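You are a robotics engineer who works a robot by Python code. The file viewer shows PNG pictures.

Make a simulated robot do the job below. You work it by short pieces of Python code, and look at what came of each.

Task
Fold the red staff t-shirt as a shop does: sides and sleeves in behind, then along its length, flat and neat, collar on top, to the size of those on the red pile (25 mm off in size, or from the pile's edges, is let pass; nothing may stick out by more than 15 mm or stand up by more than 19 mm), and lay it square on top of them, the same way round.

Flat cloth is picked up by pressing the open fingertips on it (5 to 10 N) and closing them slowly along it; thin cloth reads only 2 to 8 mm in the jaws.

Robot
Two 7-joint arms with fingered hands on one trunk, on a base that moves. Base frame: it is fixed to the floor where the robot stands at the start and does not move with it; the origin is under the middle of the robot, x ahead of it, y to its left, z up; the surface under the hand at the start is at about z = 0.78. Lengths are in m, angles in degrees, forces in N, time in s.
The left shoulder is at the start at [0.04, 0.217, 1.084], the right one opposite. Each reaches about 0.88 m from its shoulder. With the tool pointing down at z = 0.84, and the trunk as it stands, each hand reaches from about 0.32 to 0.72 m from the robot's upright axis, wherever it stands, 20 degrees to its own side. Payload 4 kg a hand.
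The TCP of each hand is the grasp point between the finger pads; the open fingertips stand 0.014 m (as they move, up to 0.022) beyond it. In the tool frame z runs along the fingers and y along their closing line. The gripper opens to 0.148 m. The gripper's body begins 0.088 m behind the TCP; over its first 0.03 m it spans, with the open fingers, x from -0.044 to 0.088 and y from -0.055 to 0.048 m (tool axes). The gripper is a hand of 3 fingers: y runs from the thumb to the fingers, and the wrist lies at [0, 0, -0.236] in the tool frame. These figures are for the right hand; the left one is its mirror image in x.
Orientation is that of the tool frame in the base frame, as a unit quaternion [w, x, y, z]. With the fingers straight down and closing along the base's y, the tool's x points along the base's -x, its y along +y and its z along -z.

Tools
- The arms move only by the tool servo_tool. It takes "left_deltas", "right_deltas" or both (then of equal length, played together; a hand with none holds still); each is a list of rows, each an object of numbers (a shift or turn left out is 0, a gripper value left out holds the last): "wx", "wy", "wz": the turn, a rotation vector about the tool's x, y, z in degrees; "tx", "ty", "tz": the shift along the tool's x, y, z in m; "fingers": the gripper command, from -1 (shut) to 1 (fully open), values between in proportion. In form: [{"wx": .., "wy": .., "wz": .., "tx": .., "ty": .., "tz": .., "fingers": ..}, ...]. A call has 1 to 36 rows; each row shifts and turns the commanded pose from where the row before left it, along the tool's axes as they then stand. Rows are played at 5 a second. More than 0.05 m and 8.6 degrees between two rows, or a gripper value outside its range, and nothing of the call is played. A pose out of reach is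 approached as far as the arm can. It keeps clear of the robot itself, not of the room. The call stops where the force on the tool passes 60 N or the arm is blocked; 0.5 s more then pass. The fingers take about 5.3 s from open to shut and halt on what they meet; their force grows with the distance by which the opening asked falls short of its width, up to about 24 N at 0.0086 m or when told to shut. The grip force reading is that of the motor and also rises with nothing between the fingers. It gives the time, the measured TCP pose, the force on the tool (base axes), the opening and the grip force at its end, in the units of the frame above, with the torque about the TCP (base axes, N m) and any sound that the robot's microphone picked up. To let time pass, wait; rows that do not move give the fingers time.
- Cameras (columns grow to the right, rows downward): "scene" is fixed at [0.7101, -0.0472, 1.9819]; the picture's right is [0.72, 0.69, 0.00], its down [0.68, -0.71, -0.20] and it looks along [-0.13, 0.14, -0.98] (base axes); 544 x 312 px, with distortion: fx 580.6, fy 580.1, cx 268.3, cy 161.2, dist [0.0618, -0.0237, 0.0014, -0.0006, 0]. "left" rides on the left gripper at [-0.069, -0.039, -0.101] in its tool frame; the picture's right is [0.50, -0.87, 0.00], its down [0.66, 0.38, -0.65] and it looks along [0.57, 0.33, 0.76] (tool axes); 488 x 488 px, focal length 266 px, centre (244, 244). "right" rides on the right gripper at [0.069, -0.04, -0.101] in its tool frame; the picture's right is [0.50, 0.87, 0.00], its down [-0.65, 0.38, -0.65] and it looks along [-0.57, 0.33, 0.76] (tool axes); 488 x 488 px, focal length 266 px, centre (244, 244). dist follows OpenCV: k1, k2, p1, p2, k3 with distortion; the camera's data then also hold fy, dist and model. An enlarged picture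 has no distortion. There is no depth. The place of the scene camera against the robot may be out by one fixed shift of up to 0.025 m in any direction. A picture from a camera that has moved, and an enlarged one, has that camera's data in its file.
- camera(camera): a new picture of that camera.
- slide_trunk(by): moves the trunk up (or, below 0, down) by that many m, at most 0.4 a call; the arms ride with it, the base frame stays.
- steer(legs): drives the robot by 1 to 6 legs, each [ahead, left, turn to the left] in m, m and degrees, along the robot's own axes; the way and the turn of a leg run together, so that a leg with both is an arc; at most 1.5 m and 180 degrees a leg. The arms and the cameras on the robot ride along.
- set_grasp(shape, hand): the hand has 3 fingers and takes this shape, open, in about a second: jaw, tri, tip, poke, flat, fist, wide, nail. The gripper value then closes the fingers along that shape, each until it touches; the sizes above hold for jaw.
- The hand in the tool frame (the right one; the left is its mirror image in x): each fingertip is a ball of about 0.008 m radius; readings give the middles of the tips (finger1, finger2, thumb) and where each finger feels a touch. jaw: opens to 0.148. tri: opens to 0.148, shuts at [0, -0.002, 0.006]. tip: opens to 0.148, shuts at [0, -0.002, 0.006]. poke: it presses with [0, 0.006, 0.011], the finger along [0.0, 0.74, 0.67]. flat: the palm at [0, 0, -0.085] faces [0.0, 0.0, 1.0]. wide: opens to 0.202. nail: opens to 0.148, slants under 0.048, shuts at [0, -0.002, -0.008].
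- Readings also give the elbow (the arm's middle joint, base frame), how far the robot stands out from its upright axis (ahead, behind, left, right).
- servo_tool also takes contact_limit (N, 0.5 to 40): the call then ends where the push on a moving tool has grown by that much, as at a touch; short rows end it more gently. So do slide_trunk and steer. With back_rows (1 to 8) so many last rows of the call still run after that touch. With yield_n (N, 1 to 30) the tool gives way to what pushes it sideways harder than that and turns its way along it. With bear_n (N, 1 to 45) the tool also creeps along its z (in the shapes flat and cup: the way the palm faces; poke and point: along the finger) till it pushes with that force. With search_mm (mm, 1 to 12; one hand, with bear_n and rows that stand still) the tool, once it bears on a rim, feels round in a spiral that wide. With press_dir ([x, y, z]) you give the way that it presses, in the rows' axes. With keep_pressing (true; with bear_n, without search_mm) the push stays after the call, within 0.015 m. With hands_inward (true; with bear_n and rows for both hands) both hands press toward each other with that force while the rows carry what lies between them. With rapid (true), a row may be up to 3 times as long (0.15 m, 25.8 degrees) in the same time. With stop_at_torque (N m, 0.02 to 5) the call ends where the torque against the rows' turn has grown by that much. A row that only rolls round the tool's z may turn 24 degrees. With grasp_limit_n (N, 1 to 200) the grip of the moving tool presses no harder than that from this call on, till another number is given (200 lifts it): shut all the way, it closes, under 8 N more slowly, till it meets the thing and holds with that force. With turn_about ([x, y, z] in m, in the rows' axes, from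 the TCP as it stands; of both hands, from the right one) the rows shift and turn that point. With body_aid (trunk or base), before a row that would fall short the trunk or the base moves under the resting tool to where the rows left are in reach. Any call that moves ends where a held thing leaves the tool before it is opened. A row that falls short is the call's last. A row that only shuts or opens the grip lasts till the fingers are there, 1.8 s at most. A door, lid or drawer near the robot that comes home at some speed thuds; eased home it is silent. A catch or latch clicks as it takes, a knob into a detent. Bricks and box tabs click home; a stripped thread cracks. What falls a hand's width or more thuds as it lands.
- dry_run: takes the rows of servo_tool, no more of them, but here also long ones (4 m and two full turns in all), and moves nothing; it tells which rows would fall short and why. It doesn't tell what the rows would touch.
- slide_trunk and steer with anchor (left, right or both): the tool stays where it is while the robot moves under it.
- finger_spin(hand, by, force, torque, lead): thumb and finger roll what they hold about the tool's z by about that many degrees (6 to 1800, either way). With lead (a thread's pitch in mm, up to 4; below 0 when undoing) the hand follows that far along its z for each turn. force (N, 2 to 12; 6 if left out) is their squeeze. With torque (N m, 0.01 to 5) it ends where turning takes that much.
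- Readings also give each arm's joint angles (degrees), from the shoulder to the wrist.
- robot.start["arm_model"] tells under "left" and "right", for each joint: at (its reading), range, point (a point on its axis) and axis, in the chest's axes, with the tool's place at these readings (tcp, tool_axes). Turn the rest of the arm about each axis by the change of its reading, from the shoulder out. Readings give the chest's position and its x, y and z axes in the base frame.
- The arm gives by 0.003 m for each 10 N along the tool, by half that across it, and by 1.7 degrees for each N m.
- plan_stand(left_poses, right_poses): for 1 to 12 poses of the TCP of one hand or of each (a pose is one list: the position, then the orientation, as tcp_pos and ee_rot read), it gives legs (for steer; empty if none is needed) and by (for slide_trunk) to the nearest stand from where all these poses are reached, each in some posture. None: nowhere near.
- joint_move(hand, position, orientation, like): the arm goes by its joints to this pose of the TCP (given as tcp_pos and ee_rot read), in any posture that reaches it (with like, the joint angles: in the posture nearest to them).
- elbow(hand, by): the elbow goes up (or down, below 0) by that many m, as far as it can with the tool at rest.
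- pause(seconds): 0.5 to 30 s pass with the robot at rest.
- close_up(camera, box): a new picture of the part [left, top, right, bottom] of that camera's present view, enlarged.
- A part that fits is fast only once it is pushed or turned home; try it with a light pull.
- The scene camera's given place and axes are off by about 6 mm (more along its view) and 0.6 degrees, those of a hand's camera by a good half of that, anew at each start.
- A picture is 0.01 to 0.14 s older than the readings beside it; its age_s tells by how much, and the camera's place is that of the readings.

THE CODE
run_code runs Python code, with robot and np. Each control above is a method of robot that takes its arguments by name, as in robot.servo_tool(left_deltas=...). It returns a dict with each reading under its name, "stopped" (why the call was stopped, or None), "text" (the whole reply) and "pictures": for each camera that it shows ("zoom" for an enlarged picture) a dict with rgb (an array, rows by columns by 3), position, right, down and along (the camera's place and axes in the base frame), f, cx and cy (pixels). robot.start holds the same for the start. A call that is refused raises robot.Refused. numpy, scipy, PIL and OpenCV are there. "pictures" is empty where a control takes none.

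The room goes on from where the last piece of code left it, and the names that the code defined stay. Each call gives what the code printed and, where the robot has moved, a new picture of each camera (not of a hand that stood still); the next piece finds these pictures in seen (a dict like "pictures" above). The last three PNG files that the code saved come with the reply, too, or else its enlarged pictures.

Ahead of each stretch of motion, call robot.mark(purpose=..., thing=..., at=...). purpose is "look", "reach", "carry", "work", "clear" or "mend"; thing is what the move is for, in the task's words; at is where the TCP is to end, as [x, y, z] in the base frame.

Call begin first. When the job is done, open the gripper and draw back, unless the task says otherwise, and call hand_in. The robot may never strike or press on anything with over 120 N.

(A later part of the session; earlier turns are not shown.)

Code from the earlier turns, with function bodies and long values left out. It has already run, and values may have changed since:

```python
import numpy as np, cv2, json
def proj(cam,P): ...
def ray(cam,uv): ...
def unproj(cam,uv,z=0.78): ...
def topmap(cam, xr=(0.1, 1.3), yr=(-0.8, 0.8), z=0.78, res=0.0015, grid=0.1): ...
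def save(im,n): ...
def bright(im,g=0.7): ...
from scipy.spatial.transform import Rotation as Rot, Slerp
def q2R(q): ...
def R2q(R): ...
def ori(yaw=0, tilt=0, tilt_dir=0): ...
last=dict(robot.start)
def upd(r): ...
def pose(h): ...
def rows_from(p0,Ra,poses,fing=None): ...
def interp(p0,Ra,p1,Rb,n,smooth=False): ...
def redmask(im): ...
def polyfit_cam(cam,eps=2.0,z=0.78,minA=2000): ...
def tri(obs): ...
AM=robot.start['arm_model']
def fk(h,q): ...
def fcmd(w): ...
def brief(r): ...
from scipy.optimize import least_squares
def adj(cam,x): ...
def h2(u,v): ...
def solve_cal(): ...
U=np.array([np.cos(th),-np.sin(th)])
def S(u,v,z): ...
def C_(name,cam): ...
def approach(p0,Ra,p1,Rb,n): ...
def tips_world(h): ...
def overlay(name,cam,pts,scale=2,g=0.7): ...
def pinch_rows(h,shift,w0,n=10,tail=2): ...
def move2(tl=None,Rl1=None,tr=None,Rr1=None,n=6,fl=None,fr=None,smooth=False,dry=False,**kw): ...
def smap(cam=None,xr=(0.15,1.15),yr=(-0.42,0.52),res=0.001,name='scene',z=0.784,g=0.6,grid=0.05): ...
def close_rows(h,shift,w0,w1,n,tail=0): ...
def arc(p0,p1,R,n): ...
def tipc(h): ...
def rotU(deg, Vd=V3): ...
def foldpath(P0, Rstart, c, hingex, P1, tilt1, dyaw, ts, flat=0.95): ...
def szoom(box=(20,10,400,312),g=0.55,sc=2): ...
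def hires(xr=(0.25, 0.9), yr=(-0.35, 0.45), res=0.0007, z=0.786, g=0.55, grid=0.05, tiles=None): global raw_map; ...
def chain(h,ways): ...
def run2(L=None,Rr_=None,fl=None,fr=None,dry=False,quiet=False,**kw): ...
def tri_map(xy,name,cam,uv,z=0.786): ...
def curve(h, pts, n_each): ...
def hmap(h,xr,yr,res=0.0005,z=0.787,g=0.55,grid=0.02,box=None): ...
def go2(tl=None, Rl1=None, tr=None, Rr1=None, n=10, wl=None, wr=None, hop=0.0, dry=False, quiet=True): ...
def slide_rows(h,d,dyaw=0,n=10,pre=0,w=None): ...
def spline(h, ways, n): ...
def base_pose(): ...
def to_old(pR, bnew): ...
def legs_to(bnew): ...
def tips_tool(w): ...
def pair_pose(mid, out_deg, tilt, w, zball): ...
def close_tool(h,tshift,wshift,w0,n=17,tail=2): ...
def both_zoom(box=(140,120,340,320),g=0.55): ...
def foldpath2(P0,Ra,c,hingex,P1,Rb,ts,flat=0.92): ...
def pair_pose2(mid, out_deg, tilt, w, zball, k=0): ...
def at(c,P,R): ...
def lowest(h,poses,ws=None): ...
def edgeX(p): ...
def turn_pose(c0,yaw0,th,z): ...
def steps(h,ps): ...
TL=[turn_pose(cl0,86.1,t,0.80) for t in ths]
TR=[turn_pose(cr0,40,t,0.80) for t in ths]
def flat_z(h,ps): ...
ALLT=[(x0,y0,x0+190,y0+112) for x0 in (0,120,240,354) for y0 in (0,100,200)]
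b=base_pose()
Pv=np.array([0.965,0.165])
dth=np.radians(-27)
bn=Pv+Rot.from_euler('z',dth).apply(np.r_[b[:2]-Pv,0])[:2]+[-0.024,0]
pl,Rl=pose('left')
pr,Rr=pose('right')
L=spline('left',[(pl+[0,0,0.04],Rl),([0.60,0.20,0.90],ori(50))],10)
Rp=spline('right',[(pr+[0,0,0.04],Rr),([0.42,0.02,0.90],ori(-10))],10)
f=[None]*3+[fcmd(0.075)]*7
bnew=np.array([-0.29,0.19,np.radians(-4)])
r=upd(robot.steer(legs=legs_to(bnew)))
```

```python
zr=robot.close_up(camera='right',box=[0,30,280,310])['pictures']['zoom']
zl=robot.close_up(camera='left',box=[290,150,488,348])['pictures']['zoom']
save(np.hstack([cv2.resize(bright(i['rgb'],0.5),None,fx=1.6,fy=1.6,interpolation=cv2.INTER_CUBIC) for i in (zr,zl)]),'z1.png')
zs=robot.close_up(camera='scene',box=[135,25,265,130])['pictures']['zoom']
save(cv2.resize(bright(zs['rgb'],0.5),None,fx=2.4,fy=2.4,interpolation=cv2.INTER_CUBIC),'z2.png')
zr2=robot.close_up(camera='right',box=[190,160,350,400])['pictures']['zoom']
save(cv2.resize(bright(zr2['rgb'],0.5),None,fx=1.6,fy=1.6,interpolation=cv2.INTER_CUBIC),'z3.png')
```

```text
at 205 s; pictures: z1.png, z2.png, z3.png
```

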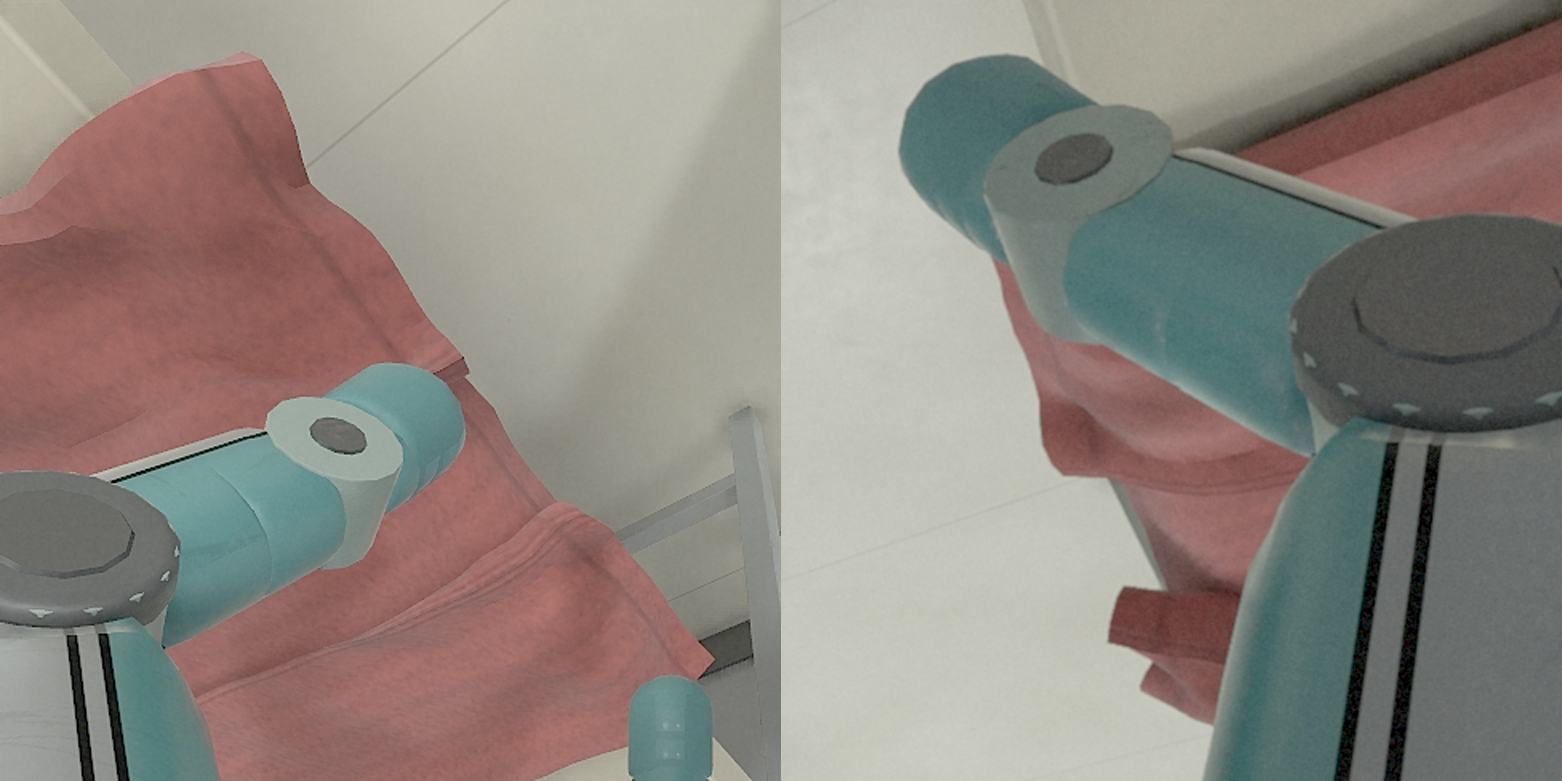

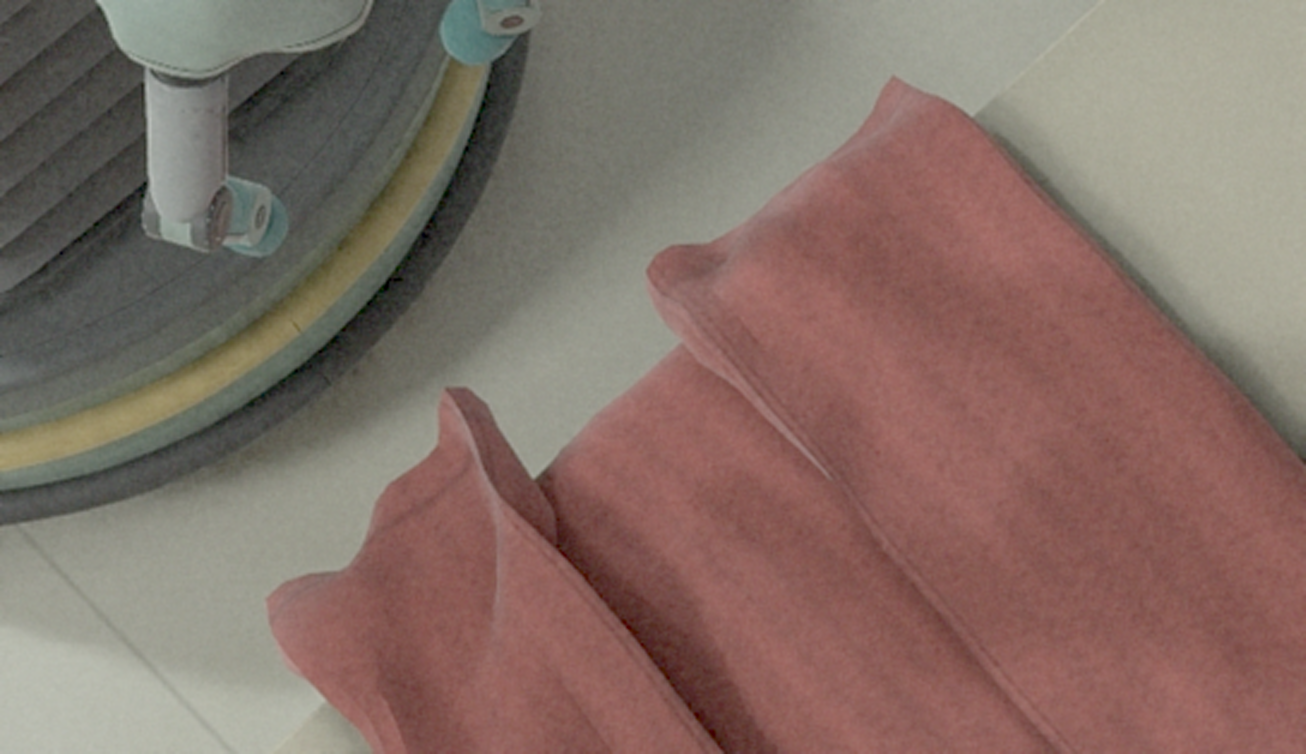

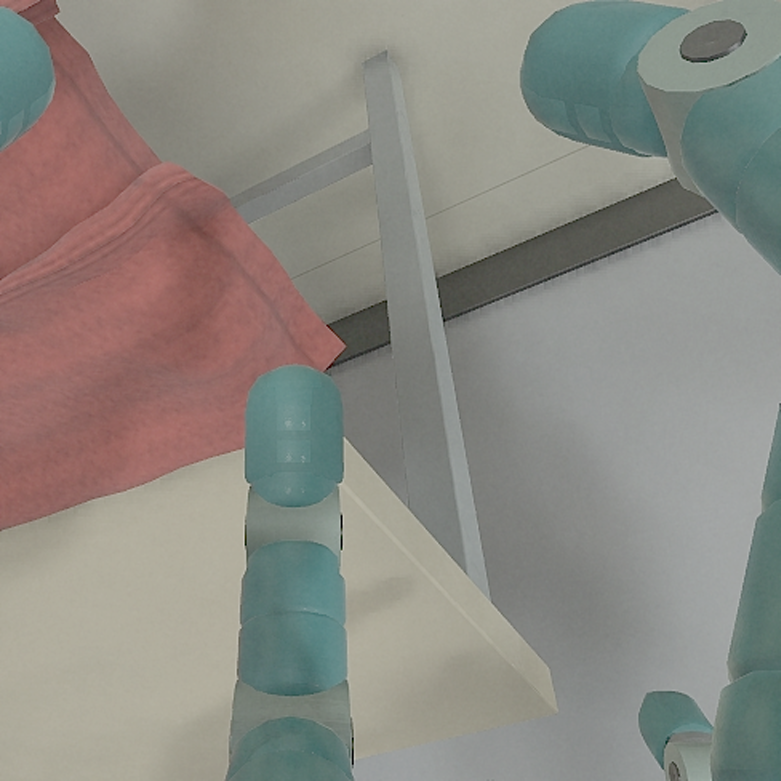

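```python
def hs(u,v,k): return ((u+0.5)/k-0.5,(v+0.5)/k-0.5)
ZS,ZR,ZL,ZR2=C_('scene',zs),C_('right',zr),C_('left',zl),C_('right',zr2)
def T_(obs):
    X,e=tri(obs); return np.round(X,4),round(float(edgeX(X)),4),np.round(np.array(e),1).tolist()
print('cornerL',T_([(ZS,hs(895,77,2.4)),(ZR,hs(713,657,1.6))]))
print('cornerR',T_([(ZS,hs(268,598,2.4)),(ZR,hs(247,53,1.6)),(ZL,hs(1142-781,688,1.6))]))
print('farseam',T_([(ZS,hs(447,389,2.4)),(ZR,hs(466,358,1.6)),(ZL,hs(1108-781,641,1.6))]))
print('nearseam',T_([(ZS,hs(650,265,2.4)),(ZR,hs(565,503,1.6))]))
def on_face(cam,uv,X=0.0):
    d=ray(cam,[uv])[0]; p=np.asarray(cam['position']); t=(X-edgeX(p))/(d[0]-0.043*d[1]); return np.round(p+t*d,4)
print('edge top/bottom',on_face(ZR2,hs(557,712,1.6)),on_face(ZR2,hs(551,670,1.6)),on_face(ZR,hs(40,62,1.6)),on_face(ZR,hs(90,35,1.6)))
for X in [-0.005,-0.012,-0.02]:
    print(X,[on_face(ZR,hs(*uv,1.6),X).tolist() for uv in [(308,183),(400,270),(480,392),(510,440),(550,497),(660,600)]])
print('edge from scene',unproj(ZS,[hs(1100,3,2.4),hs(985,105,2.4),hs(275,750,2.4)],0.781))
```

```text
cornerL (array([0.2983, 0.2807, 0.7647]), -0.0353, [[0.2, -1.3], [-1.0, -0.6]])
cornerR (array([0.2809, 0.032 , 0.7688]), -0.0419, [[0.9, 0.3], [2.3, -1.8], [1.2, 1.0]])
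farseam (array([0.2807, 0.113 , 0.7925]), -0.0456, [[1.5, -2.2], [-3.7, -3.1], [-0.7, -0.2]])
nearseam (array([0.2939, 0.1788, 0.7793]), -0.0353, [[-2.1, 4.5], [4.9, 4.3]])
edge top/bottom [0.3475 0.6074 0.7771] [0.3478 0.6145 0.7492] [0.3217 0.0076 0.7776] [0.3215 0.0035 0.751 ]
-0.005 [[0.3187, 0.0556, 0.7158], [0.3204, 0.0932, 0.7017], [0.3225, 0.1435, 0.715], [0.3234, 0.1644, 0.7218], [0.3247, 0.1929, 0.7271], [0.3285, 0.2827, 0.7057]]
-0.012 [[0.3118, 0.0566, 0.7302], [0.3133, 0.0923, 0.7168], [0.3154, 0.14, 0.7294], [0.3162, 0.1599, 0.7359], [0.3174, 0.1869, 0.7409], [0.3211, 0.2722, 0.7205]]
-0.02 [[0.3038, 0.0577, 0.7466], [0.3053, 0.0913, 0.7341], [0.3072, 0.136, 0.7459], [0.308, 0.1547, 0.7519], [0.3091, 0.1801, 0.7566], [0.3125, 0.2601, 0.7376]]
edge from scene [[3.32787784e-01 3.35566555e-01 7.81000000e-01]
 [3.30383210e-01 2.87797974e-01 7.81000000e-01]
 [3.19374491e-01 1.77750672e-04 7.81000000e-01]]
at 205 s; pictures: none, as the robot has not moved
```

```python
AX=-4.0
def sand(h,tilt,axis=AX,splay=8):
    sgn=1 if h=='right' else -1
    return Rot.from_euler('z',axis,degrees=True)*Rot.from_euler('y',-tilt,degrees=True)*Rot.from_euler('x',sgn*splay,degrees=True)*ori(30 if h=='right' else 150)
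def single(h,w): return tips_tool(w)[0 if h=='right' else 1]
for h in ['left','right']: print(np.round(sand(h,90).apply(tips_tool(0.12)),3),np.round(sand(h,90).apply(single(h,0.12)),3))
YG={'left':0.237,'right':0.071}
def EP(h,X,z): 
    y0=YG[h]; return np.array([0.3195+0.04*y0,y0,z])+X*np.array([np.cos(np.radians(AX)),np.sin(np.radians(AX)),0])
def tip_at(h,X,z,w,tilt=90): 
    R=sand(h,tilt); return (EP(h,X,z)-R.apply(single(h,w)),R)
def seqtest(shift_x):
    out={}
    for h in ['left','right']:
        p,R=pose(h); pre=tip_at(h,-0.075,0.716,0.12)
        ps=interp(p,R,*pre,6)+[tip_at(h,0.003,0.716,0.12),tip_at(h,-0.022,0.774,0.12),tip_at(h,-0.022,0.774,0.0)]
        ps+=[(EP(h,-0.10,0.88),sand(h,65)),(EP(h,-0.17,0.98),sand(h,42)),(EP(h,-0.13,1.04),sand(h,10))]
        sh=np.array([shift_x,-0.07*shift_x,0])
        ps+=[(EP(h,X,z)-sh,sand(h,t)) for X,z,t in [(0.27,0.98,-5),(0.32,0.90,-14),(0.34,0.815,-20)]]
        out[h]=ps
    return out
o=seqtest(0.365); run2(o['left'],o['right'],dry=True)
```

```text
[[-0.006 -0.059  0.034]
 [ 0.006 -0.001 -0.068]
 [ 0.018  0.056  0.034]] [ 0.006 -0.001 -0.068]
[[ 0.006  0.    -0.068]
 [ 0.002  0.059  0.034]
 [ 0.01  -0.058  0.034]] [ 0.006  0.    -0.068]
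left hand would fall short: row 4, 5, 6, 7, 8, 9, 10, 11 (row 4: joint 5 at its end (1 is at the shoulder); short by 0.03 m and 16.0 degrees; another posture of the arm reaches the last pose; with body_aid the robot looks for a place from which the rows are in reach)
right hand would fall short: row 4, 5, 6, 7, 8, 9, 10, 11 (row 4: joint 5, 7 at its end (1 is at the shoulder); short by 0.021 m and 15.0 degrees; the last pose is in reach with the trunk moved by -0.05 m; with body_aid the robot looks for a place from which the rows are in reach)
left fingertips at the last pose, as now bent (base frame): [[0.259, 0.242, 0.826], [0.321, 0.199, 0.807], [0.322, 0.275, 0.797]]
right fingertips at the last pose, as now bent (base frame): [[0.253, 0.076, 0.825], [0.32, 0.111, 0.807], [0.312, 0.033, 0.797]]
at 205 s; pictures: scene
```

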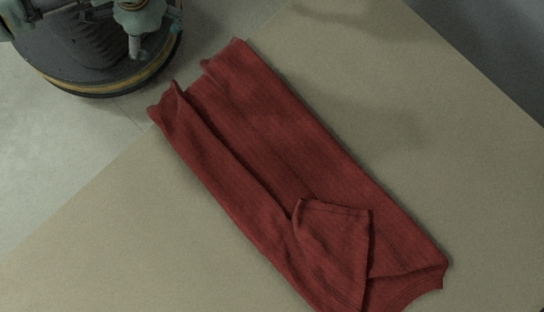

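```python
import re
def dr(Lp,Rp):
    a={}
    if Lp is not None: a['left_deltas']=rows_from(*pose('left'),Lp)
    if Rp is not None: a['right_deltas']=rows_from(*pose('right'),Rp)
    t=robot.dry_run(**a)['text']
    return ' | '.join(l[:110] for l in t.split('\n') if 'fingertips' not in l)
for dz in [-0.1,-0.18,-0.24]:
  for dx in [0.0,-0.08]:
    for tilt in [90,75]:
        out={}
        for h in ['left','right']:
            p,R=pose(h); off=np.array([-dx,0,-dz])
            f=lambda pr_:(pr_[0]+off,pr_[1])
            pre=f(tip_at(h,-0.075,0.716,0.12,tilt))
            out[h]=interp(p,R,*pre,6)+[f(tip_at(h,0.003,0.716,0.12,tilt)),f(tip_at(h,-0.022,0.774,0.12,tilt)),f(tip_at(h,-0.022,0.774,0.0,tilt)),f((EP(h,-0.10,0.88),sand(h,65))),f((EP(h,-0.17,0.98),sand(h,42)))]
        print(dz,dx,tilt,dr(out['left'],out['right']))
```

```text
-0.1 0.0 90 left hand would fall short: row 4, 5, 6, 7, 8, 9, 10, 11 (row 4: joint 5 at its end (1 is at the shoulder); sh | right hand would fall short: row 4, 5, 6, 7, 8, 9, 10 (row 4: joint 5, 7 at its end (1 is at the shoulder); sh
-0.1 0.0 75 left hand would fall short: row 4, 5, 6, 7, 8, 9, 10, 11 (row 4: joint 5 at its end (1 is at the shoulder); sh | right hand would fall short: row 5, 6, 7, 8, 9, 10 (row 5: joint 5, 7 at its end (1 is at the shoulder); short
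-0.1 -0.08 90 left hand would fall short: row 4, 5, 6, 7, 8, 9, 10, 11 (row 4: joint 5 at its end (1 is at the shoulder); sh | right hand would fall short: row 4, 5, 6, 7, 8, 9, 10 (row 4: joint 5, 7 at its end (1 is at the shoulder); sh
-0.1 -0.08 75 left hand would fall short: row 5, 6, 7, 8, 9, 10, 11 (row 5: joint 5 at its end (1 is at the shoulder); short | right hand would fall short: row 5, 6, 7, 8, 9, 10 (row 5: joint 5, 7 at its end (1 is at the shoulder); short
-0.18 0.0 90 left hand would fall short: row 4, 5, 6, 7, 8, 9, 10 (row 4: joint 5 at its end (1 is at the shoulder); short  | right hand would fall short: row 4, 5, 6, 7, 8, 9, 10 (row 4: joint 5, 7 at its end (1 is at the shoulder); sh
-0.18 0.0 75 left hand would fall short: row 5, 6, 7, 8, 9, 10 (row 5: joint 5 at its end (1 is at the shoulder); short by  | right hand would fall short: row 5, 6, 7, 8, 9, 10 (row 5: joint 5, 7 at its end (1 is at the shoulder); short
-0.18 -0.08 90 left hand would fall short: row 4, 5, 6, 7, 8, 9, 10 (row 4: joint 5 at its end (1 is at the shoulder); short  | right hand would fall short: row 4, 5, 6, 7, 8, 9, 10 (row 4: joint 5, 7 at its end (1 is at the shoulder); sh
-0.18 -0.08 75 left hand would fall short: row 5, 6, 7, 8, 9, 10 (row 5: joint 5 at its end (1 is at the shoulder); short by  | right hand would fall short: row 5, 6, 7, 8, 9, 10 (row 5: joint 5 at its end (1 is at the shoulder); short by
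-0.24 0.0 90 left hand would fall short: row 4, 5, 6, 7, 8, 9, 10 (row 4: joint 5 at its end (1 is at the shoulder); short  | right hand would fall short: row 5, 6, 7, 8, 9, 10 (row 5: joint 5, 7 at its end (1 is at the shoulder); short
-0.24 0.0 75 left hand would fall short: row 5, 6, 7, 8, 9, 10 (row 5: joint 5 at its end (1 is at the shoulder); short by  | right hand would fall short: row 5, 6, 7, 8, 9, 10 (row 5: joint 5, 7 at its end (1 is at the shoulder); short
-0.24 -0.08 90 left hand would fall short: row 5, 6, 7, 8, 9, 10 (row 5: joint 5 at its end (1 is at the shoulder); short by  | right hand would fall short: row 5, 6, 7, 8, 9, 10 (row 5: joint 5, 7 at its end (1 is at the shoulder); short
-0.24 -0.08 75 left hand would fall short: row 5, 6, 7, 8, 9, 10 (row 5: joint 5 at its end (1 is at the shoulder); short by  | right hand would fall short: row 6, 7, 8, 9, 10 (row 6: joint 5, 7 at its end (1 is at the shoulder); short by
at 205 s; pictures: scene
```

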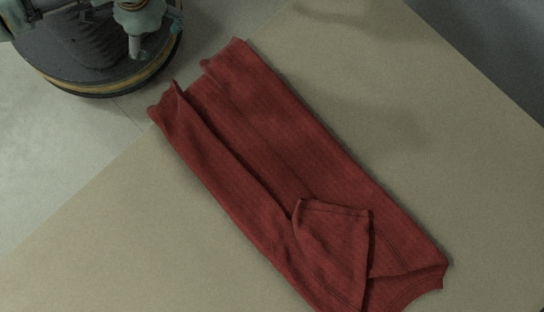

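```python
LIM={h:np.array(AM[h]['range']) for h in AM if h in('left','right')}
def chest_of(bx,by,hd,zc=None):
    zc=last['chest position'][2] if zc is None else zc
    Rc=Rot.from_euler('z',hd,degrees=True)*Rot.from_euler('y',-0.25,degrees=True)
    return np.array([bx,by,zc])+Rc.apply([0.004,0,0]),Rc
def ik(h,p,R,ch,q0,wq=1e-3,bounded=True):
    C,Rc=ch; pc=Rc.inv().apply(np.array(p)-C); Rt=(Rc.inv()*R).as_matrix()
    def res(q):
        pp,RR,_=fk(h,q); return np.r_[(pp-pc)*100,Rot.from_matrix(Rt.T@RR).as_rotvec()*20,(q-q0)*wq]
    lo,hi=LIM[h].T
    o=least_squares(res,np.clip(q0,lo+0.1,hi-0.1),bounds=(lo,hi) if bounded else (-np.inf,np.inf),xtol=1e-4,ftol=1e-5,max_nfev=60)
    e=res(o.x); return o.x,float(np.linalg.norm(e[:6]))
def elbow_of(h,q,ch): return ch[0]+ch[1].apply(fk(h,q)[2][3])
b=last['robot x, y, heading']; ch=chest_of(*b)
rng=np.random.default_rng(0)
for h in ['right','left']:
    print(h,last[h+'_joint angles'])
    P=tip_at(h,-0.022,0.774,0.0,90); sols=[]
    for i in range(40):
        lo,hi=LIM[h].T; q0=rng.uniform(lo,hi); q0[:4]=[rng.uniform(0,100),rng.uniform(0,70),rng.uniform(-110,0),90]
        q,e=ik(h,*P,ch,q0)
        if e<0.05: sols.append(q)
    for q in sorted(sols,key=lambda q:(q[5]>0,q[2]))[::2]: print('  ',np.round(q),np.round(elbow_of(h,q,ch),2))
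```

```text
right [98.2, 12.4, -93.0, 83.9, -117.1, 108.8, 94.9]
   [  82.   11. -146.  102.   20. -120.   64.] [ 0.08 -0.1   1.01]
   [  54.   28. -100.  102.  -17.  -89.   15.] [-0.02 -0.19  0.88]
   [ 52.  29. -98. 102. -18. -88.  12.] [-0.02 -0.19  0.88]
   [ 49.  29. -94. 102. -21. -85.   9.] [-0.03 -0.19  0.87]
   [ 47.  29. -91. 102. -22. -83.   7.] [-0.04 -0.19  0.86]
   [ 40.  28. -81. 102. -27. -75.  -2.] [-0.06 -0.19  0.83]
   [ 33.  27. -71. 102. -31. -68. -10.] [-0.09 -0.18  0.81]
   [ 23.  22. -55. 102. -37. -55. -25.] [-0.13 -0.15  0.77]
   [ 20.  20. -51. 102. -38. -52. -29.] [-0.14 -0.14  0.76]
   [  9.   8. -30. 102. -36. -33. -59.] [-0.19 -0.07  0.73]
   [  4.  -4. -15. 102. -17. -22. -96.] [-0.21  0.01  0.72]
   [   3.  -10.   -9.  102.    2.  -20. -121.] [-0.21  0.04  0.73]
   [   3.  -14.   -5.  102.   14.  -20. -137.] [-0.22  0.06  0.73]
   [ 41.  29. -83. 102. 110.  77. 136.] [-0.06 -0.19  0.84]
   [ 35.  27. -73. 102. 111.  70. 133.] [-0.08 -0.18  0.81]
   [ 25.  24. -59. 102. 113.  58. 127.] [-0.12 -0.16  0.78]
   [ 21.  21. -52. 102. 114.  53. 124.] [-0.13 -0.14  0.77]
   [ 10.   9. -32. 102. 125.  35. 108.] [-0.18 -0.08  0.73]
   [  4.  -7. -13. 102. 160.  21.  64.] [-0.21  0.02  0.73]
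   [   2.  -18.   -1.  102. -164.   22.   16.] [-0.22  0.08  0.74]
left [108.0, 39.6, -109.2, 91.5, -106.8, 98.9, 19.6]
   [  63.   28. -116.  104.   -7. -102.   29.] [0.07 0.53 0.93]
   [  60.   29. -110.  104.  -11.  -98.   24.] [0.06 0.54 0.91]
   [ 52.  31. -99. 104. -18. -90.  14.] [0.03 0.55 0.88]
   [ 40.  31. -82. 104. -26. -78.   0.] [-0.01  0.55  0.84]
   [ 37.  30. -77. 104. -28. -75.  -4.] [-0.02  0.55  0.83]
   [ 30.  28. -67. 104. -33. -67. -13.] [-0.05  0.54  0.8 ]
   [ 22.  24. -54. 104. -37. -57. -24.] [-0.08  0.52  0.77]
   [ 17.  20. -46. 104. -38. -50. -33.] [-0.11  0.5   0.76]
   [ 10.  12. -33. 104. -38. -38. -50.] [-0.14  0.46  0.73]
   [  9.  11. -32. 104. -37. -37. -53.] [-0.15  0.46  0.73]
   [   1.  -13.   -4.  104.   14.  -21. -136.] [-0.2   0.32  0.73]
   [   1.  -15.   -2.  104.   20.  -21. -143.] [-0.2   0.31  0.73]
   [  56.   30. -104.  104.  109.   94.  142.] [0.05 0.54 0.89]
   [ 51.  31. -98. 104. 109.  89. 140.] [0.03 0.55 0.88]
   [ 38.  31. -79. 104. 110.  76. 135.] [-0.01  0.55  0.83]
   [ 17.  21. -47. 104. 115.  50. 121.] [-0.1   0.51  0.76]
   [ 15.  19. -43. 104. 117.  47. 119.] [-0.11  0.5   0.75]
   [  9.  11. -30. 104. 125.  35. 107.] [-0.15  0.45  0.73]
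   [   1.  -17.    1.  104. -164.   22.   17.] [-0.21  0.3   0.74]
   [   2.  -23.    7.  104. -152.   27.   -3.] [-0.21  0.27  0.75]
at 205 s; pictures: none, as the robot has not moved
```

```python
def trace(h,q0,items,show=True):
    q=np.array(q0,float); out=[]
    for (p,R),chx in items:
        q,e=ik(h,p,R,chx,q,wq=2e-3); out.append(q)
        if show: print('  ',np.round(p,3),np.round(q),'e%.2f'%e,np.round(elbow_of(h,q,chx),2))
    return out
ch2=chest_of(b[0]+0.365,b[1]-0.026,b[2]); Q0={}
for h in ['right','left']:
    print(h); 
    hi_=(EP(h,-0.12,0.93)+[0,0.04*(1 if h=='left' else -1),0],sand(h,75))
    it=[(hi_,ch),(tip_at(h,-0.075,0.716,0.12),ch),(tip_at(h,-0.022,0.774,0.0),ch),((EP(h,-0.10,0.88),sand(h,65)),ch),((EP(h,-0.17,0.98),sand(h,42)),ch),((EP(h,-0.13,1.04),sand(h,10)),ch)]
    it+=[((EP(h,X,z),sand(h,t)),ch2) for X,z,t in [(0.235,1.04,10),(0.27,0.98,-5),(0.32,0.90,-14),(0.34,0.815,-20)]]
    qs=trace(h,[80,30,-100,110,0,-80,20],it); Q0[h]=(qs[0],hi_)
    qa=np.array(last[h+'_joint angles'])
    print('  flip',[np.round(ch[0]+ch[1].apply(fk(h,qa+(qs[0]-qa)*t)[0]),2).tolist() for t in np.linspace(0,1,7)])
```

```text
right
   [0.203 0.039 0.93 ] [  76.   39.  -99.  144.   35. -119.   15.] e0.00 [ 0.   -0.26  1.01]
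   [0.242 0.076 0.784] [  63.   26. -120.  111.   -2. -114.   33.] e0.00 [ 0.01 -0.18  0.92]
   [0.294 0.072 0.782] [  68.   23. -122.  102.   -3. -104.   34.] e0.00 [ 0.03 -0.17  0.94]
   [0.223 0.078 0.88 ] [  87.   29. -112.  135.   44. -112.   27.] e0.00 [ 0.05 -0.21  1.06]
   [0.153 0.083 0.98 ] [112.  31. -99. 140.  92. -99.  20.] e0.00 [ 0.02 -0.21  1.21]
   [0.193 0.08  1.04 ] [ 111.   28.  -87.   99.  139. -108.  -14.] e0.00 [ 0.03 -0.19  1.21]
   [0.557 0.055 1.04 ] [ 111.   28.  -87.   99.  139. -108.  -13.] e0.00 [ 0.39 -0.22  1.21]
   [0.592 0.052 0.98 ] [ 103.   22.  -89.   79.  148. -115.  -23.] e0.00 [ 0.42 -0.19  1.17]
   [0.642 0.049 0.9  ] [  94.   11.  -90.   51.  150. -122.  -36.] e0.00 [ 0.45 -0.12  1.11]
   [0.662 0.047 0.815] [  85.   -5.  -92.   11.  149. -127.  -57.] e0.32 [ 0.46 -0.02  1.06]
  flip [[0.22, 0.14, 0.91], [0.18, 0.24, 0.9], [0.14, 0.31, 0.96], [0.16, 0.32, 1.03], [0.21, 0.26, 1.04], [0.23, 0.15, 0.99], [0.2, 0.04, 0.93]]
left
   [0.209 0.285 0.93 ] [  76.   40. -101.  144.   33. -120.   18.] e1.54 [0.07 0.6  1.01]
   [0.248 0.243 0.784] [  63.   28. -121.  113.   -1. -116.   35.] e0.00 [0.07 0.53 0.92]
   [0.301 0.24  0.782] [  68.   25. -123.  104.   -2. -107.   36.] e0.00 [0.08 0.52 0.94]
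   [0.229 0.244 0.88 ] [  87.   31. -113.  137.   45. -114.   29.] e0.00 [0.1  0.55 1.06]
   [0.159 0.249 0.98 ] [ 113.   33. -100.  142.   93. -100.   22.] e0.00 [0.07 0.56 1.21]
   [0.199 0.246 1.04 ] [ 112.   31.  -87.  102.  139. -108.  -12.] e0.00 [0.08 0.54 1.21]
   [0.563 0.221 1.04 ] [ 112.   31.  -87.  102.  140. -108.  -12.] e0.00 [0.44 0.52 1.21]
   [0.598 0.218 0.98 ] [ 104.   25.  -90.   83.  148. -114.  -22.] e0.00 [0.47 0.48 1.17]
   [0.648 0.215 0.9  ] [  94.   16.  -91.   57.  150. -121.  -35.] e0.00 [0.49 0.42 1.11]
   [0.668 0.213 0.815] [  85.    4.  -91.   27.  148. -125.  -50.] e0.00 [0.49 0.35 1.06]
  flip [[0.26, 0.39, 0.91], [0.23, 0.25, 0.89], [0.2, 0.14, 0.94], [0.2, 0.1, 0.99], [0.23, 0.13, 1.0], [0.25, 0.2, 0.96], [0.22, 0.28, 0.92]]
at 205 s; pictures: none, as the robot has not moved
```

```python
JT={'right':(np.array([0.225,-0.09,0.92]),sand('right',62,splay=14)),'left':(np.array([0.24,0.36,0.92]),sand('left',62,splay=14))}
JQ={}
for h in ['right','left']:
    q,e=ik(h,*JT[h],ch,[85,35,-105,120,40,-95,20],wq=2e-3); JQ[h]=q; print(h,np.round(q),e,np.round(elbow_of(h,q,ch),2))
    qa=np.array(last[h+'_joint angles'])
    print('  flip',[np.round(ch[0]+ch[1].apply(fk(h,qa+(q-qa)*t)[0]),2).tolist() for t in np.linspace(0,1,7)])
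```

```text
right [  95.   67. -110.  134.   32.  -59.  -14.] 0.0018635235664974366 [-0.13 -0.36  1.09]
  flip [[0.22, 0.14, 0.91], [0.19, 0.17, 0.9], [0.17, 0.2, 0.94], [0.19, 0.19, 0.99], [0.23, 0.14, 1.02], [0.26, 0.03, 0.99], [0.23, -0.09, 0.92]]
left [  93.   62. -109.  140.   34.  -73.   -3.] 0.0013306224744636058 [-0.01  0.7   1.09]
  flip [[0.26, 0.39, 0.91], [0.22, 0.29, 0.9], [0.2, 0.22, 0.94], [0.21, 0.19, 0.99], [0.24, 0.21, 1.01], [0.26, 0.28, 0.98], [0.24, 0.36, 0.92]]
at 205 s; pictures: none, as the robot has not moved
```

```python
robot.mark(purpose='reach',thing='hem of the red t-shirt',at=tip_at('right',-0.022,0.774,0.0)[0].tolist())
for h in ['right','left']:
    r=upd(robot.joint_move(hand=h,position=JT[h][0].tolist(),orientation=R2q(JT[h][1]),like=[float(x) for x in JQ[h]]))
    if r['stopped']: break
brief(r)
def seq2():
    out={}
    for h in ['left','right']:
        p,R=pose(h); pre=tip_at(h,-0.075,0.716,0.12)
        ps=interp(p,R,*pre,6)+[tip_at(h,0.003,0.716,0.12),tip_at(h,-0.022,0.774,0.12),tip_at(h,-0.022,0.774,0.0)]
        ps+=[(EP(h,-0.10,0.88),sand(h,55)),(EP(h,-0.17,0.98),sand(h,30)),(EP(h,-0.13,1.04),sand(h,10))]
        sh=np.array([0.37,-0.026,0])
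        ps+=[(EP(h,X,z)-sh,sand(h,t)) for X,z,t in [(0.27,0.98,-5),(0.32,0.90,-12),(0.335,0.815,-16)]]
        out[h]=ps
    return out
o=seq2(); run2(o['left'],o['right'],dry=True)
```

```text
left [0.2401, 0.3595, 0.92] yaw -210.8 z [ 0.84 -0.3  -0.46] F [-4.2, 0.2, -0.8] w 0.0745 gf 0.1 q [94.3, 61.7, -109.6, 141.0, 34.0, -73.5, -3.2]
    tips [[-0.0391, 0.022, 0.0056], [0.0385, 0.0221, 0.0064], [-0.0005, -0.0449, 0.0059]] []
right [0.2252, -0.0892, 0.92] yaw 22.4 z [ 0.87  0.18 -0.45] F [-1.6, -0.5, -0.6] w 0.075 gf 0.0 q [93.8, 67.3, -107.7, 135.1, 32.5, -60.2, -13.7]
    tips [[0.0384, 0.0225, 0.006], [-0.0381, 0.0227, 0.0061], [-0.0003, -0.0457, 0.0057]] []
t 215.4 stopped None base [-0.2932, 0.1948, -4.7]
every row is in reach
left fingertips at the last pose, as now bent (base frame): [[0.249, 0.243, 0.823], [0.312, 0.2, 0.809], [0.314, 0.276, 0.798]]
right fingertips at the last pose, as now bent (base frame): [[0.241, 0.076, 0.821], [0.31, 0.111, 0.808], [0.302, 0.033, 0.797]]
at 215 s; pictures: scene, right, left
```

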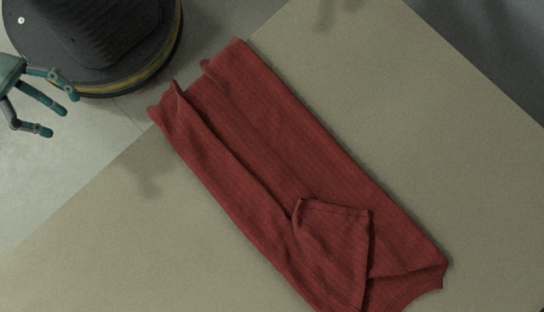

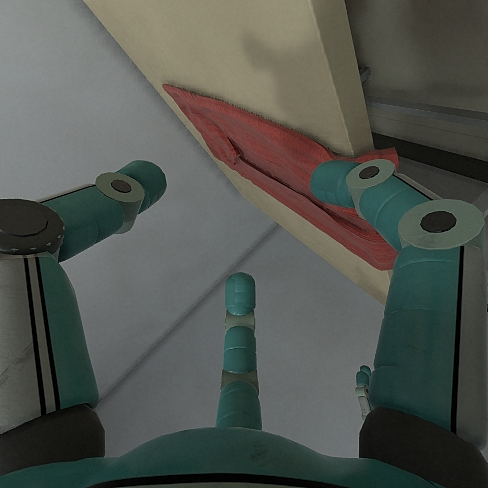

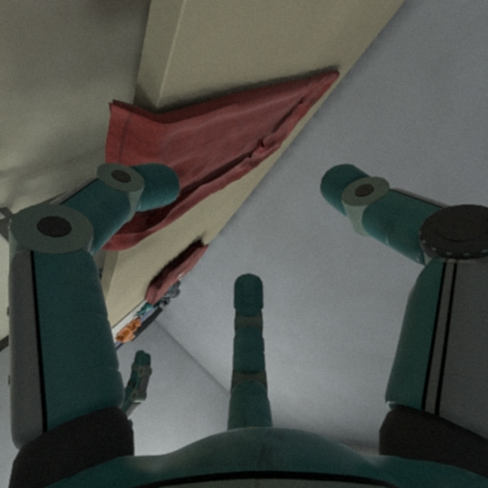

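```python
P={h:tip_at(h,-0.075,0.716,0.12) for h in ['left','right']}
L=spline('left',[P['left']],11); Rp=spline('right',[P['right']],11)
r=run2(L,Rp,fcmd(0.12),fcmd(0.12))
for h in ['left','right']: print(np.round(tips_world(h),3))
save(both_zoom((90,60,400,370),0.45),'z1.png')
```

```text
left [0.2486, 0.2431, 0.7845] yaw -191.6 z [ 0.98 -0.2   0.  ] F [-5.2, -0.6, -0.9] w 0.1173 gf 0.0 q [56.5, 30.6, -110.7, 114.0, -9.8, -108.7, 23.6]
    tips [[-0.0579, 0.0333, 0.0056], [0.0591, 0.0339, 0.0053], [-0.0005, -0.0682, 0.0058]] []
right [0.2414, 0.0742, 0.7838] yaw 4.4 z [ 1.    0.08 -0.  ] F [-2.4, -0.4, -0.2] w 0.1187 gf 0.1 q [52.9, 30.5, -104.8, 112.5, -14.4, -101.3, 16.4]
    tips [[0.0585, 0.0341, 0.0059], [-0.0592, 0.0345, 0.006], [0.0006, -0.0676, 0.0061]] []
t 218.8 stopped None base [-0.2932, 0.1949, -4.7]
[[0.254 0.242 0.718]
 [0.242 0.184 0.819]
 [0.266 0.3   0.818]]
[[0.247 0.075 0.716]
 [0.243 0.134 0.818]
 [0.252 0.016 0.817]]
at 219 s; pictures: scene, right, left, z1.png
```

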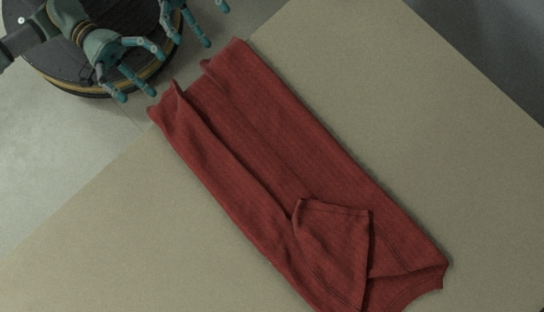

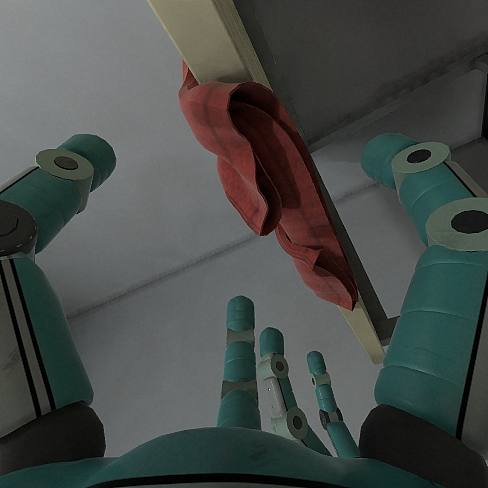

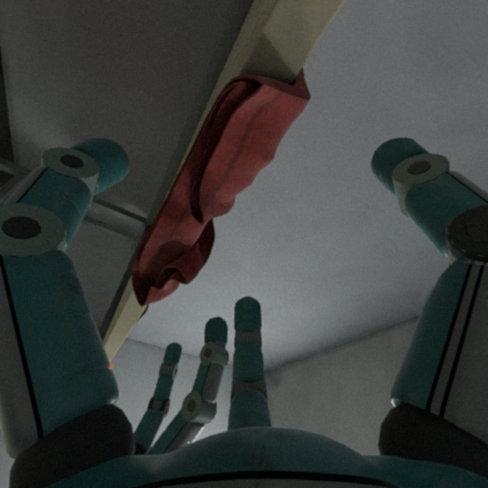

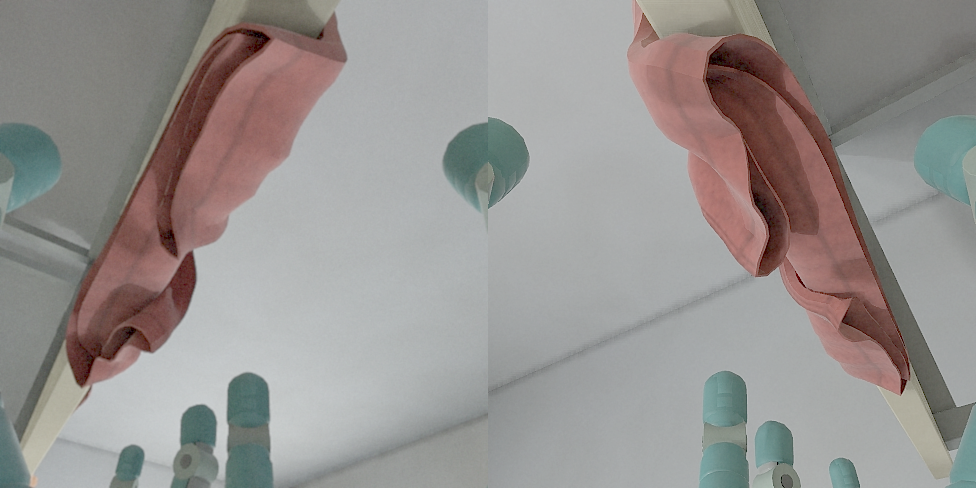

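```python
zl2=C_('left',robot.close_up(camera='left',box=[90,60,400,370])['pictures']['zoom']); zr3=C_('right',robot.close_up(camera='right',box=[90,60,400,370])['pictures']['zoom'])
print(zl2['position'],zr3['position'])
for X in [0.0,-0.01,-0.02,-0.03]:
    print(X,'R',[on_face(zr3,uv,X)[1:].tolist() for uv in [(280,45),(310,85),(342,140),(374,232),(417,340)]])
    print(X,'L',[on_face(zl2,uv,X)[1:].tolist() for uv in [(225,30),(195,70),(165,130),(125,215),(75,300)]])
print('table edges',[on_face(zr3,uv,0)[1:].tolist() for uv in [(150,0),(262,0),(240,0),(455,470)]],[on_face(zl2,uv,0)[1:].tolist() for uv in [(338,0),(213,3),(240,3),(170,110)]])
```

```text
[0.16192914 0.33008893 0.7443719 ] [ 0.1469449  -0.00173808  0.7441786 ]
0.0 R [[0.0481, 0.7472], [0.0674, 0.743], [0.0969, 0.7397], [0.1569, 0.7425], [0.2738, 0.7445]]
0.0 L [[0.2659, 0.7534], [0.2472, 0.7498], [0.2168, 0.749], [0.1593, 0.7487], [0.0671, 0.7424]]
-0.01 R [[0.0452, 0.747], [0.0635, 0.7431], [0.0912, 0.74], [0.1478, 0.7426], [0.258, 0.7445]]
-0.01 L [[0.2696, 0.7529], [0.252, 0.7495], [0.2234, 0.7487], [0.1691, 0.7485], [0.0823, 0.7425]]
-0.02 R [[0.0424, 0.7469], [0.0595, 0.7431], [0.0855, 0.7402], [0.1387, 0.7427], [0.2422, 0.7444]]
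-0.02 L [[0.2733, 0.7523], [0.2567, 0.7491], [0.2299, 0.7485], [0.179, 0.7482], [0.0974, 0.7426]]
-0.03 R [[0.0395, 0.7467], [0.0555, 0.7432], [0.0799, 0.7405], [0.1296, 0.7428], [0.2264, 0.7444]]
-0.03 L [[0.277, 0.7518], [0.2615, 0.7488], [0.2364, 0.7482], [0.1888, 0.748], [0.1126, 0.7427]]
table edges [[0.0125, 0.7802], [0.032, 0.7465], [0.0281, 0.7532], [0.5806, 0.7644]] [[0.2946, 0.7828], [0.2712, 0.7457], [0.2762, 0.7539], [0.2266, 0.7474]]
at 219 s; pictures: 519_zoom.png, 520_zoom.png
```

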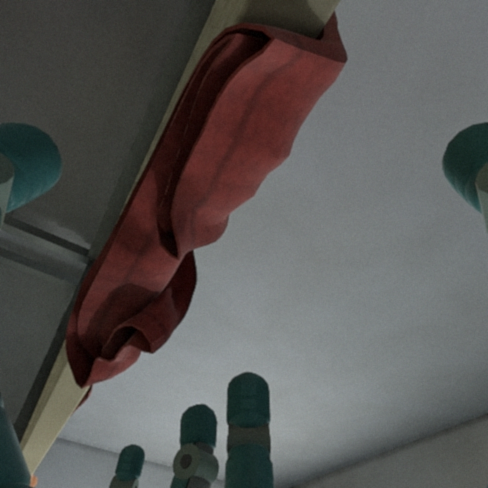

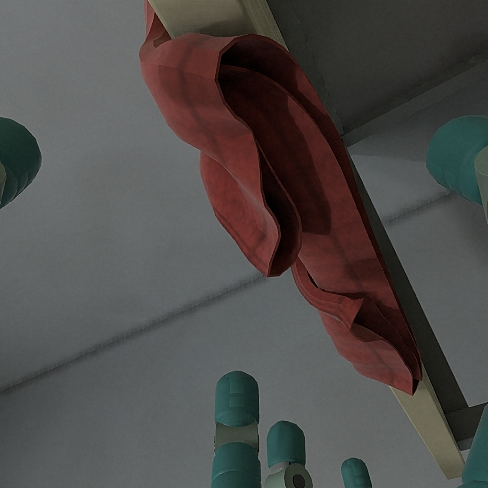

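```python
def scoop(h):
    w=0.12
    return chain(h,[(*tip_at(h,-0.006,0.724,w),5),(*tip_at(h,-0.007,0.742,w),3),(*tip_at(h,-0.010,0.757,w),2),(*tip_at(h,-0.019,0.773,w),3)])
robot.mark(purpose='reach',thing='hem of the red t-shirt',at=tip_at('right',-0.019,0.773,0.0)[0].tolist())
r=run2(scoop('left'),scoop('right'),contact_limit=10)
for h in ['left','right']: print(np.round(tips_world(h),3))
save(both_zoom((188,0,488,300),0.45)[:,488:],'z1.png')
save(bright(robot.close_up(camera='left',box=[0,0,300,300])['pictures']['zoom']['rgb'],0.45),'z2.png')
```

```text
left [0.3041, 0.2402, 0.8406] yaw -192.2 z [ 0.98 -0.21  0.  ] F [-5.2, -0.1, -1.3] w 0.1173 gf 0.2 q [66.7, 31.6, -108.8, 114.0, -3.4, -101.0, 19.8]
    tips [[-0.0579, 0.0333, 0.0056], [0.0591, 0.0339, 0.0053], [-0.0005, -0.0682, 0.0058]] []
right [0.2974, 0.0713, 0.8407] yaw 3.8 z [1.   0.07 0.  ] F [-2.0, -0.3, -0.6] w 0.1187 gf 0.1 q [62.7, 30.2, -102.7, 111.9, -6.1, -96.6, 13.6]
    tips [[0.0589, 0.0344, 0.0064], [-0.0592, 0.0345, 0.006], [0.0006, -0.0676, 0.0061]] []
t 224.1 stopped None base [-0.2932, 0.1948, -4.7]
[[0.31  0.239 0.774]
 [0.297 0.182 0.875]
 [0.322 0.297 0.874]]
[[0.304 0.072 0.772]
 [0.299 0.131 0.875]
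 [0.307 0.013 0.874]]
at 224 s; pictures: scene, right, left, z1.png, z2.png
```

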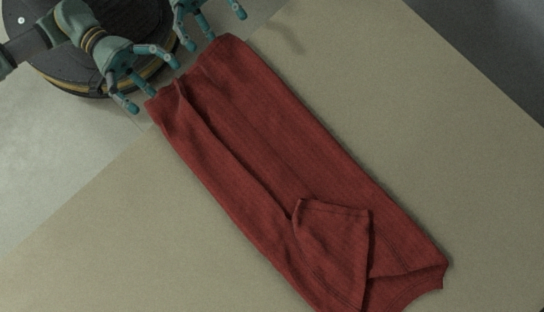

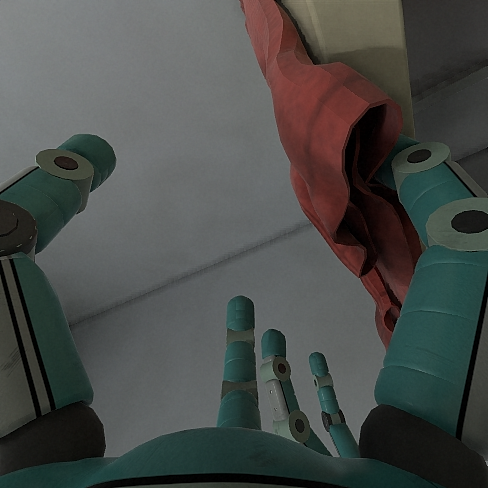

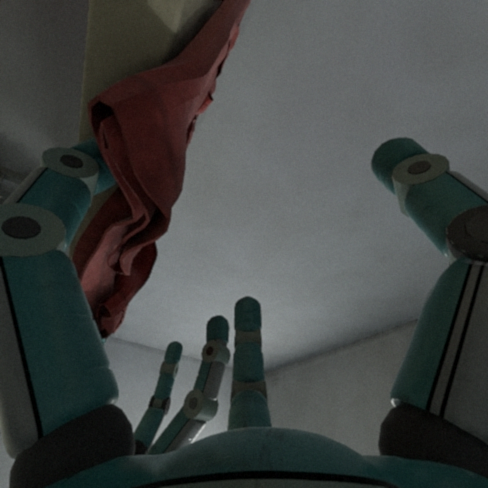

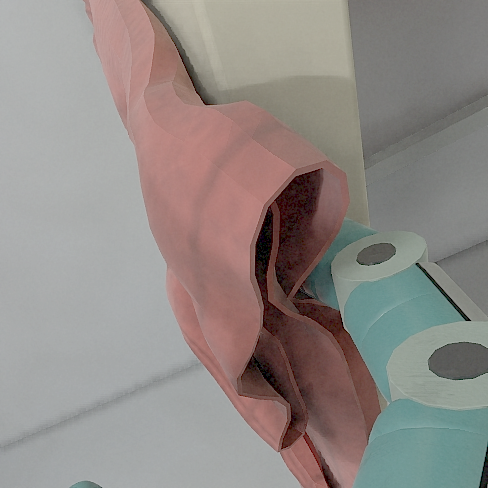

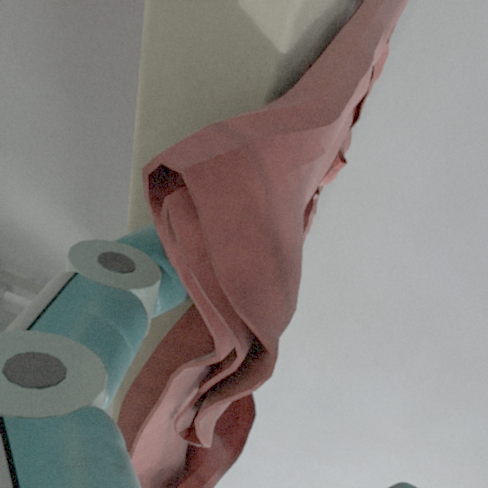

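```python
ws=np.linspace(0.12,0.0,23)[1:]
def closing(h): return [tip_at(h,-0.019+0.002*i/21,0.774,max(w,0.004)) for i,w in enumerate(ws)]+[tip_at(h,-0.017,0.774,0.004)]*3
f=[fcmd(w) for w in ws]+[-1.0]*3
robot.mark(purpose='work',thing='grip the hem of the red t-shirt',at=tip_at('right',-0.017,0.774,0.004)[0].tolist())
r=run2(closing('left'),closing('right'),f,f,grasp_limit_n=15)
save(both_zoom((130,110,370,350),0.45),'z1.png')
save(szoom((125,15,265,130),0.5,2),'z2.png')
```

```text
left [0.3062, 0.2386, 0.7835] yaw -192.3 z [ 0.98 -0.21 -0.  ] F [-4.9, -0.4, -0.5] w 0.008 gf 15.0 q [61.9, 28.8, -111.7, 104.7, -9.6, -98.6, 24.4]
    tips [[-0.0094, 0.0051, 0.0042], [0.0077, 0.0032, 0.0038], [0.0005, -0.0103, 0.0052]] []
right [0.299, 0.0726, 0.7831] yaw 3.7 z [1.   0.07 0.  ] F [-2.1, -0.1, 0.8] w 0.0078 gf 14.7 q [57.6, 27.7, -104.8, 102.5, -13.8, -93.2, 18.5]
    tips [[0.0101, 0.0061, 0.0053], [-0.0087, 0.0027, 0.0041], [0.0, -0.0085, 0.0053]] []
t 229.6 stopped None base [-0.2932, 0.1949, -4.7]
at 230 s; pictures: scene, right, left, z1.png, z2.png
```

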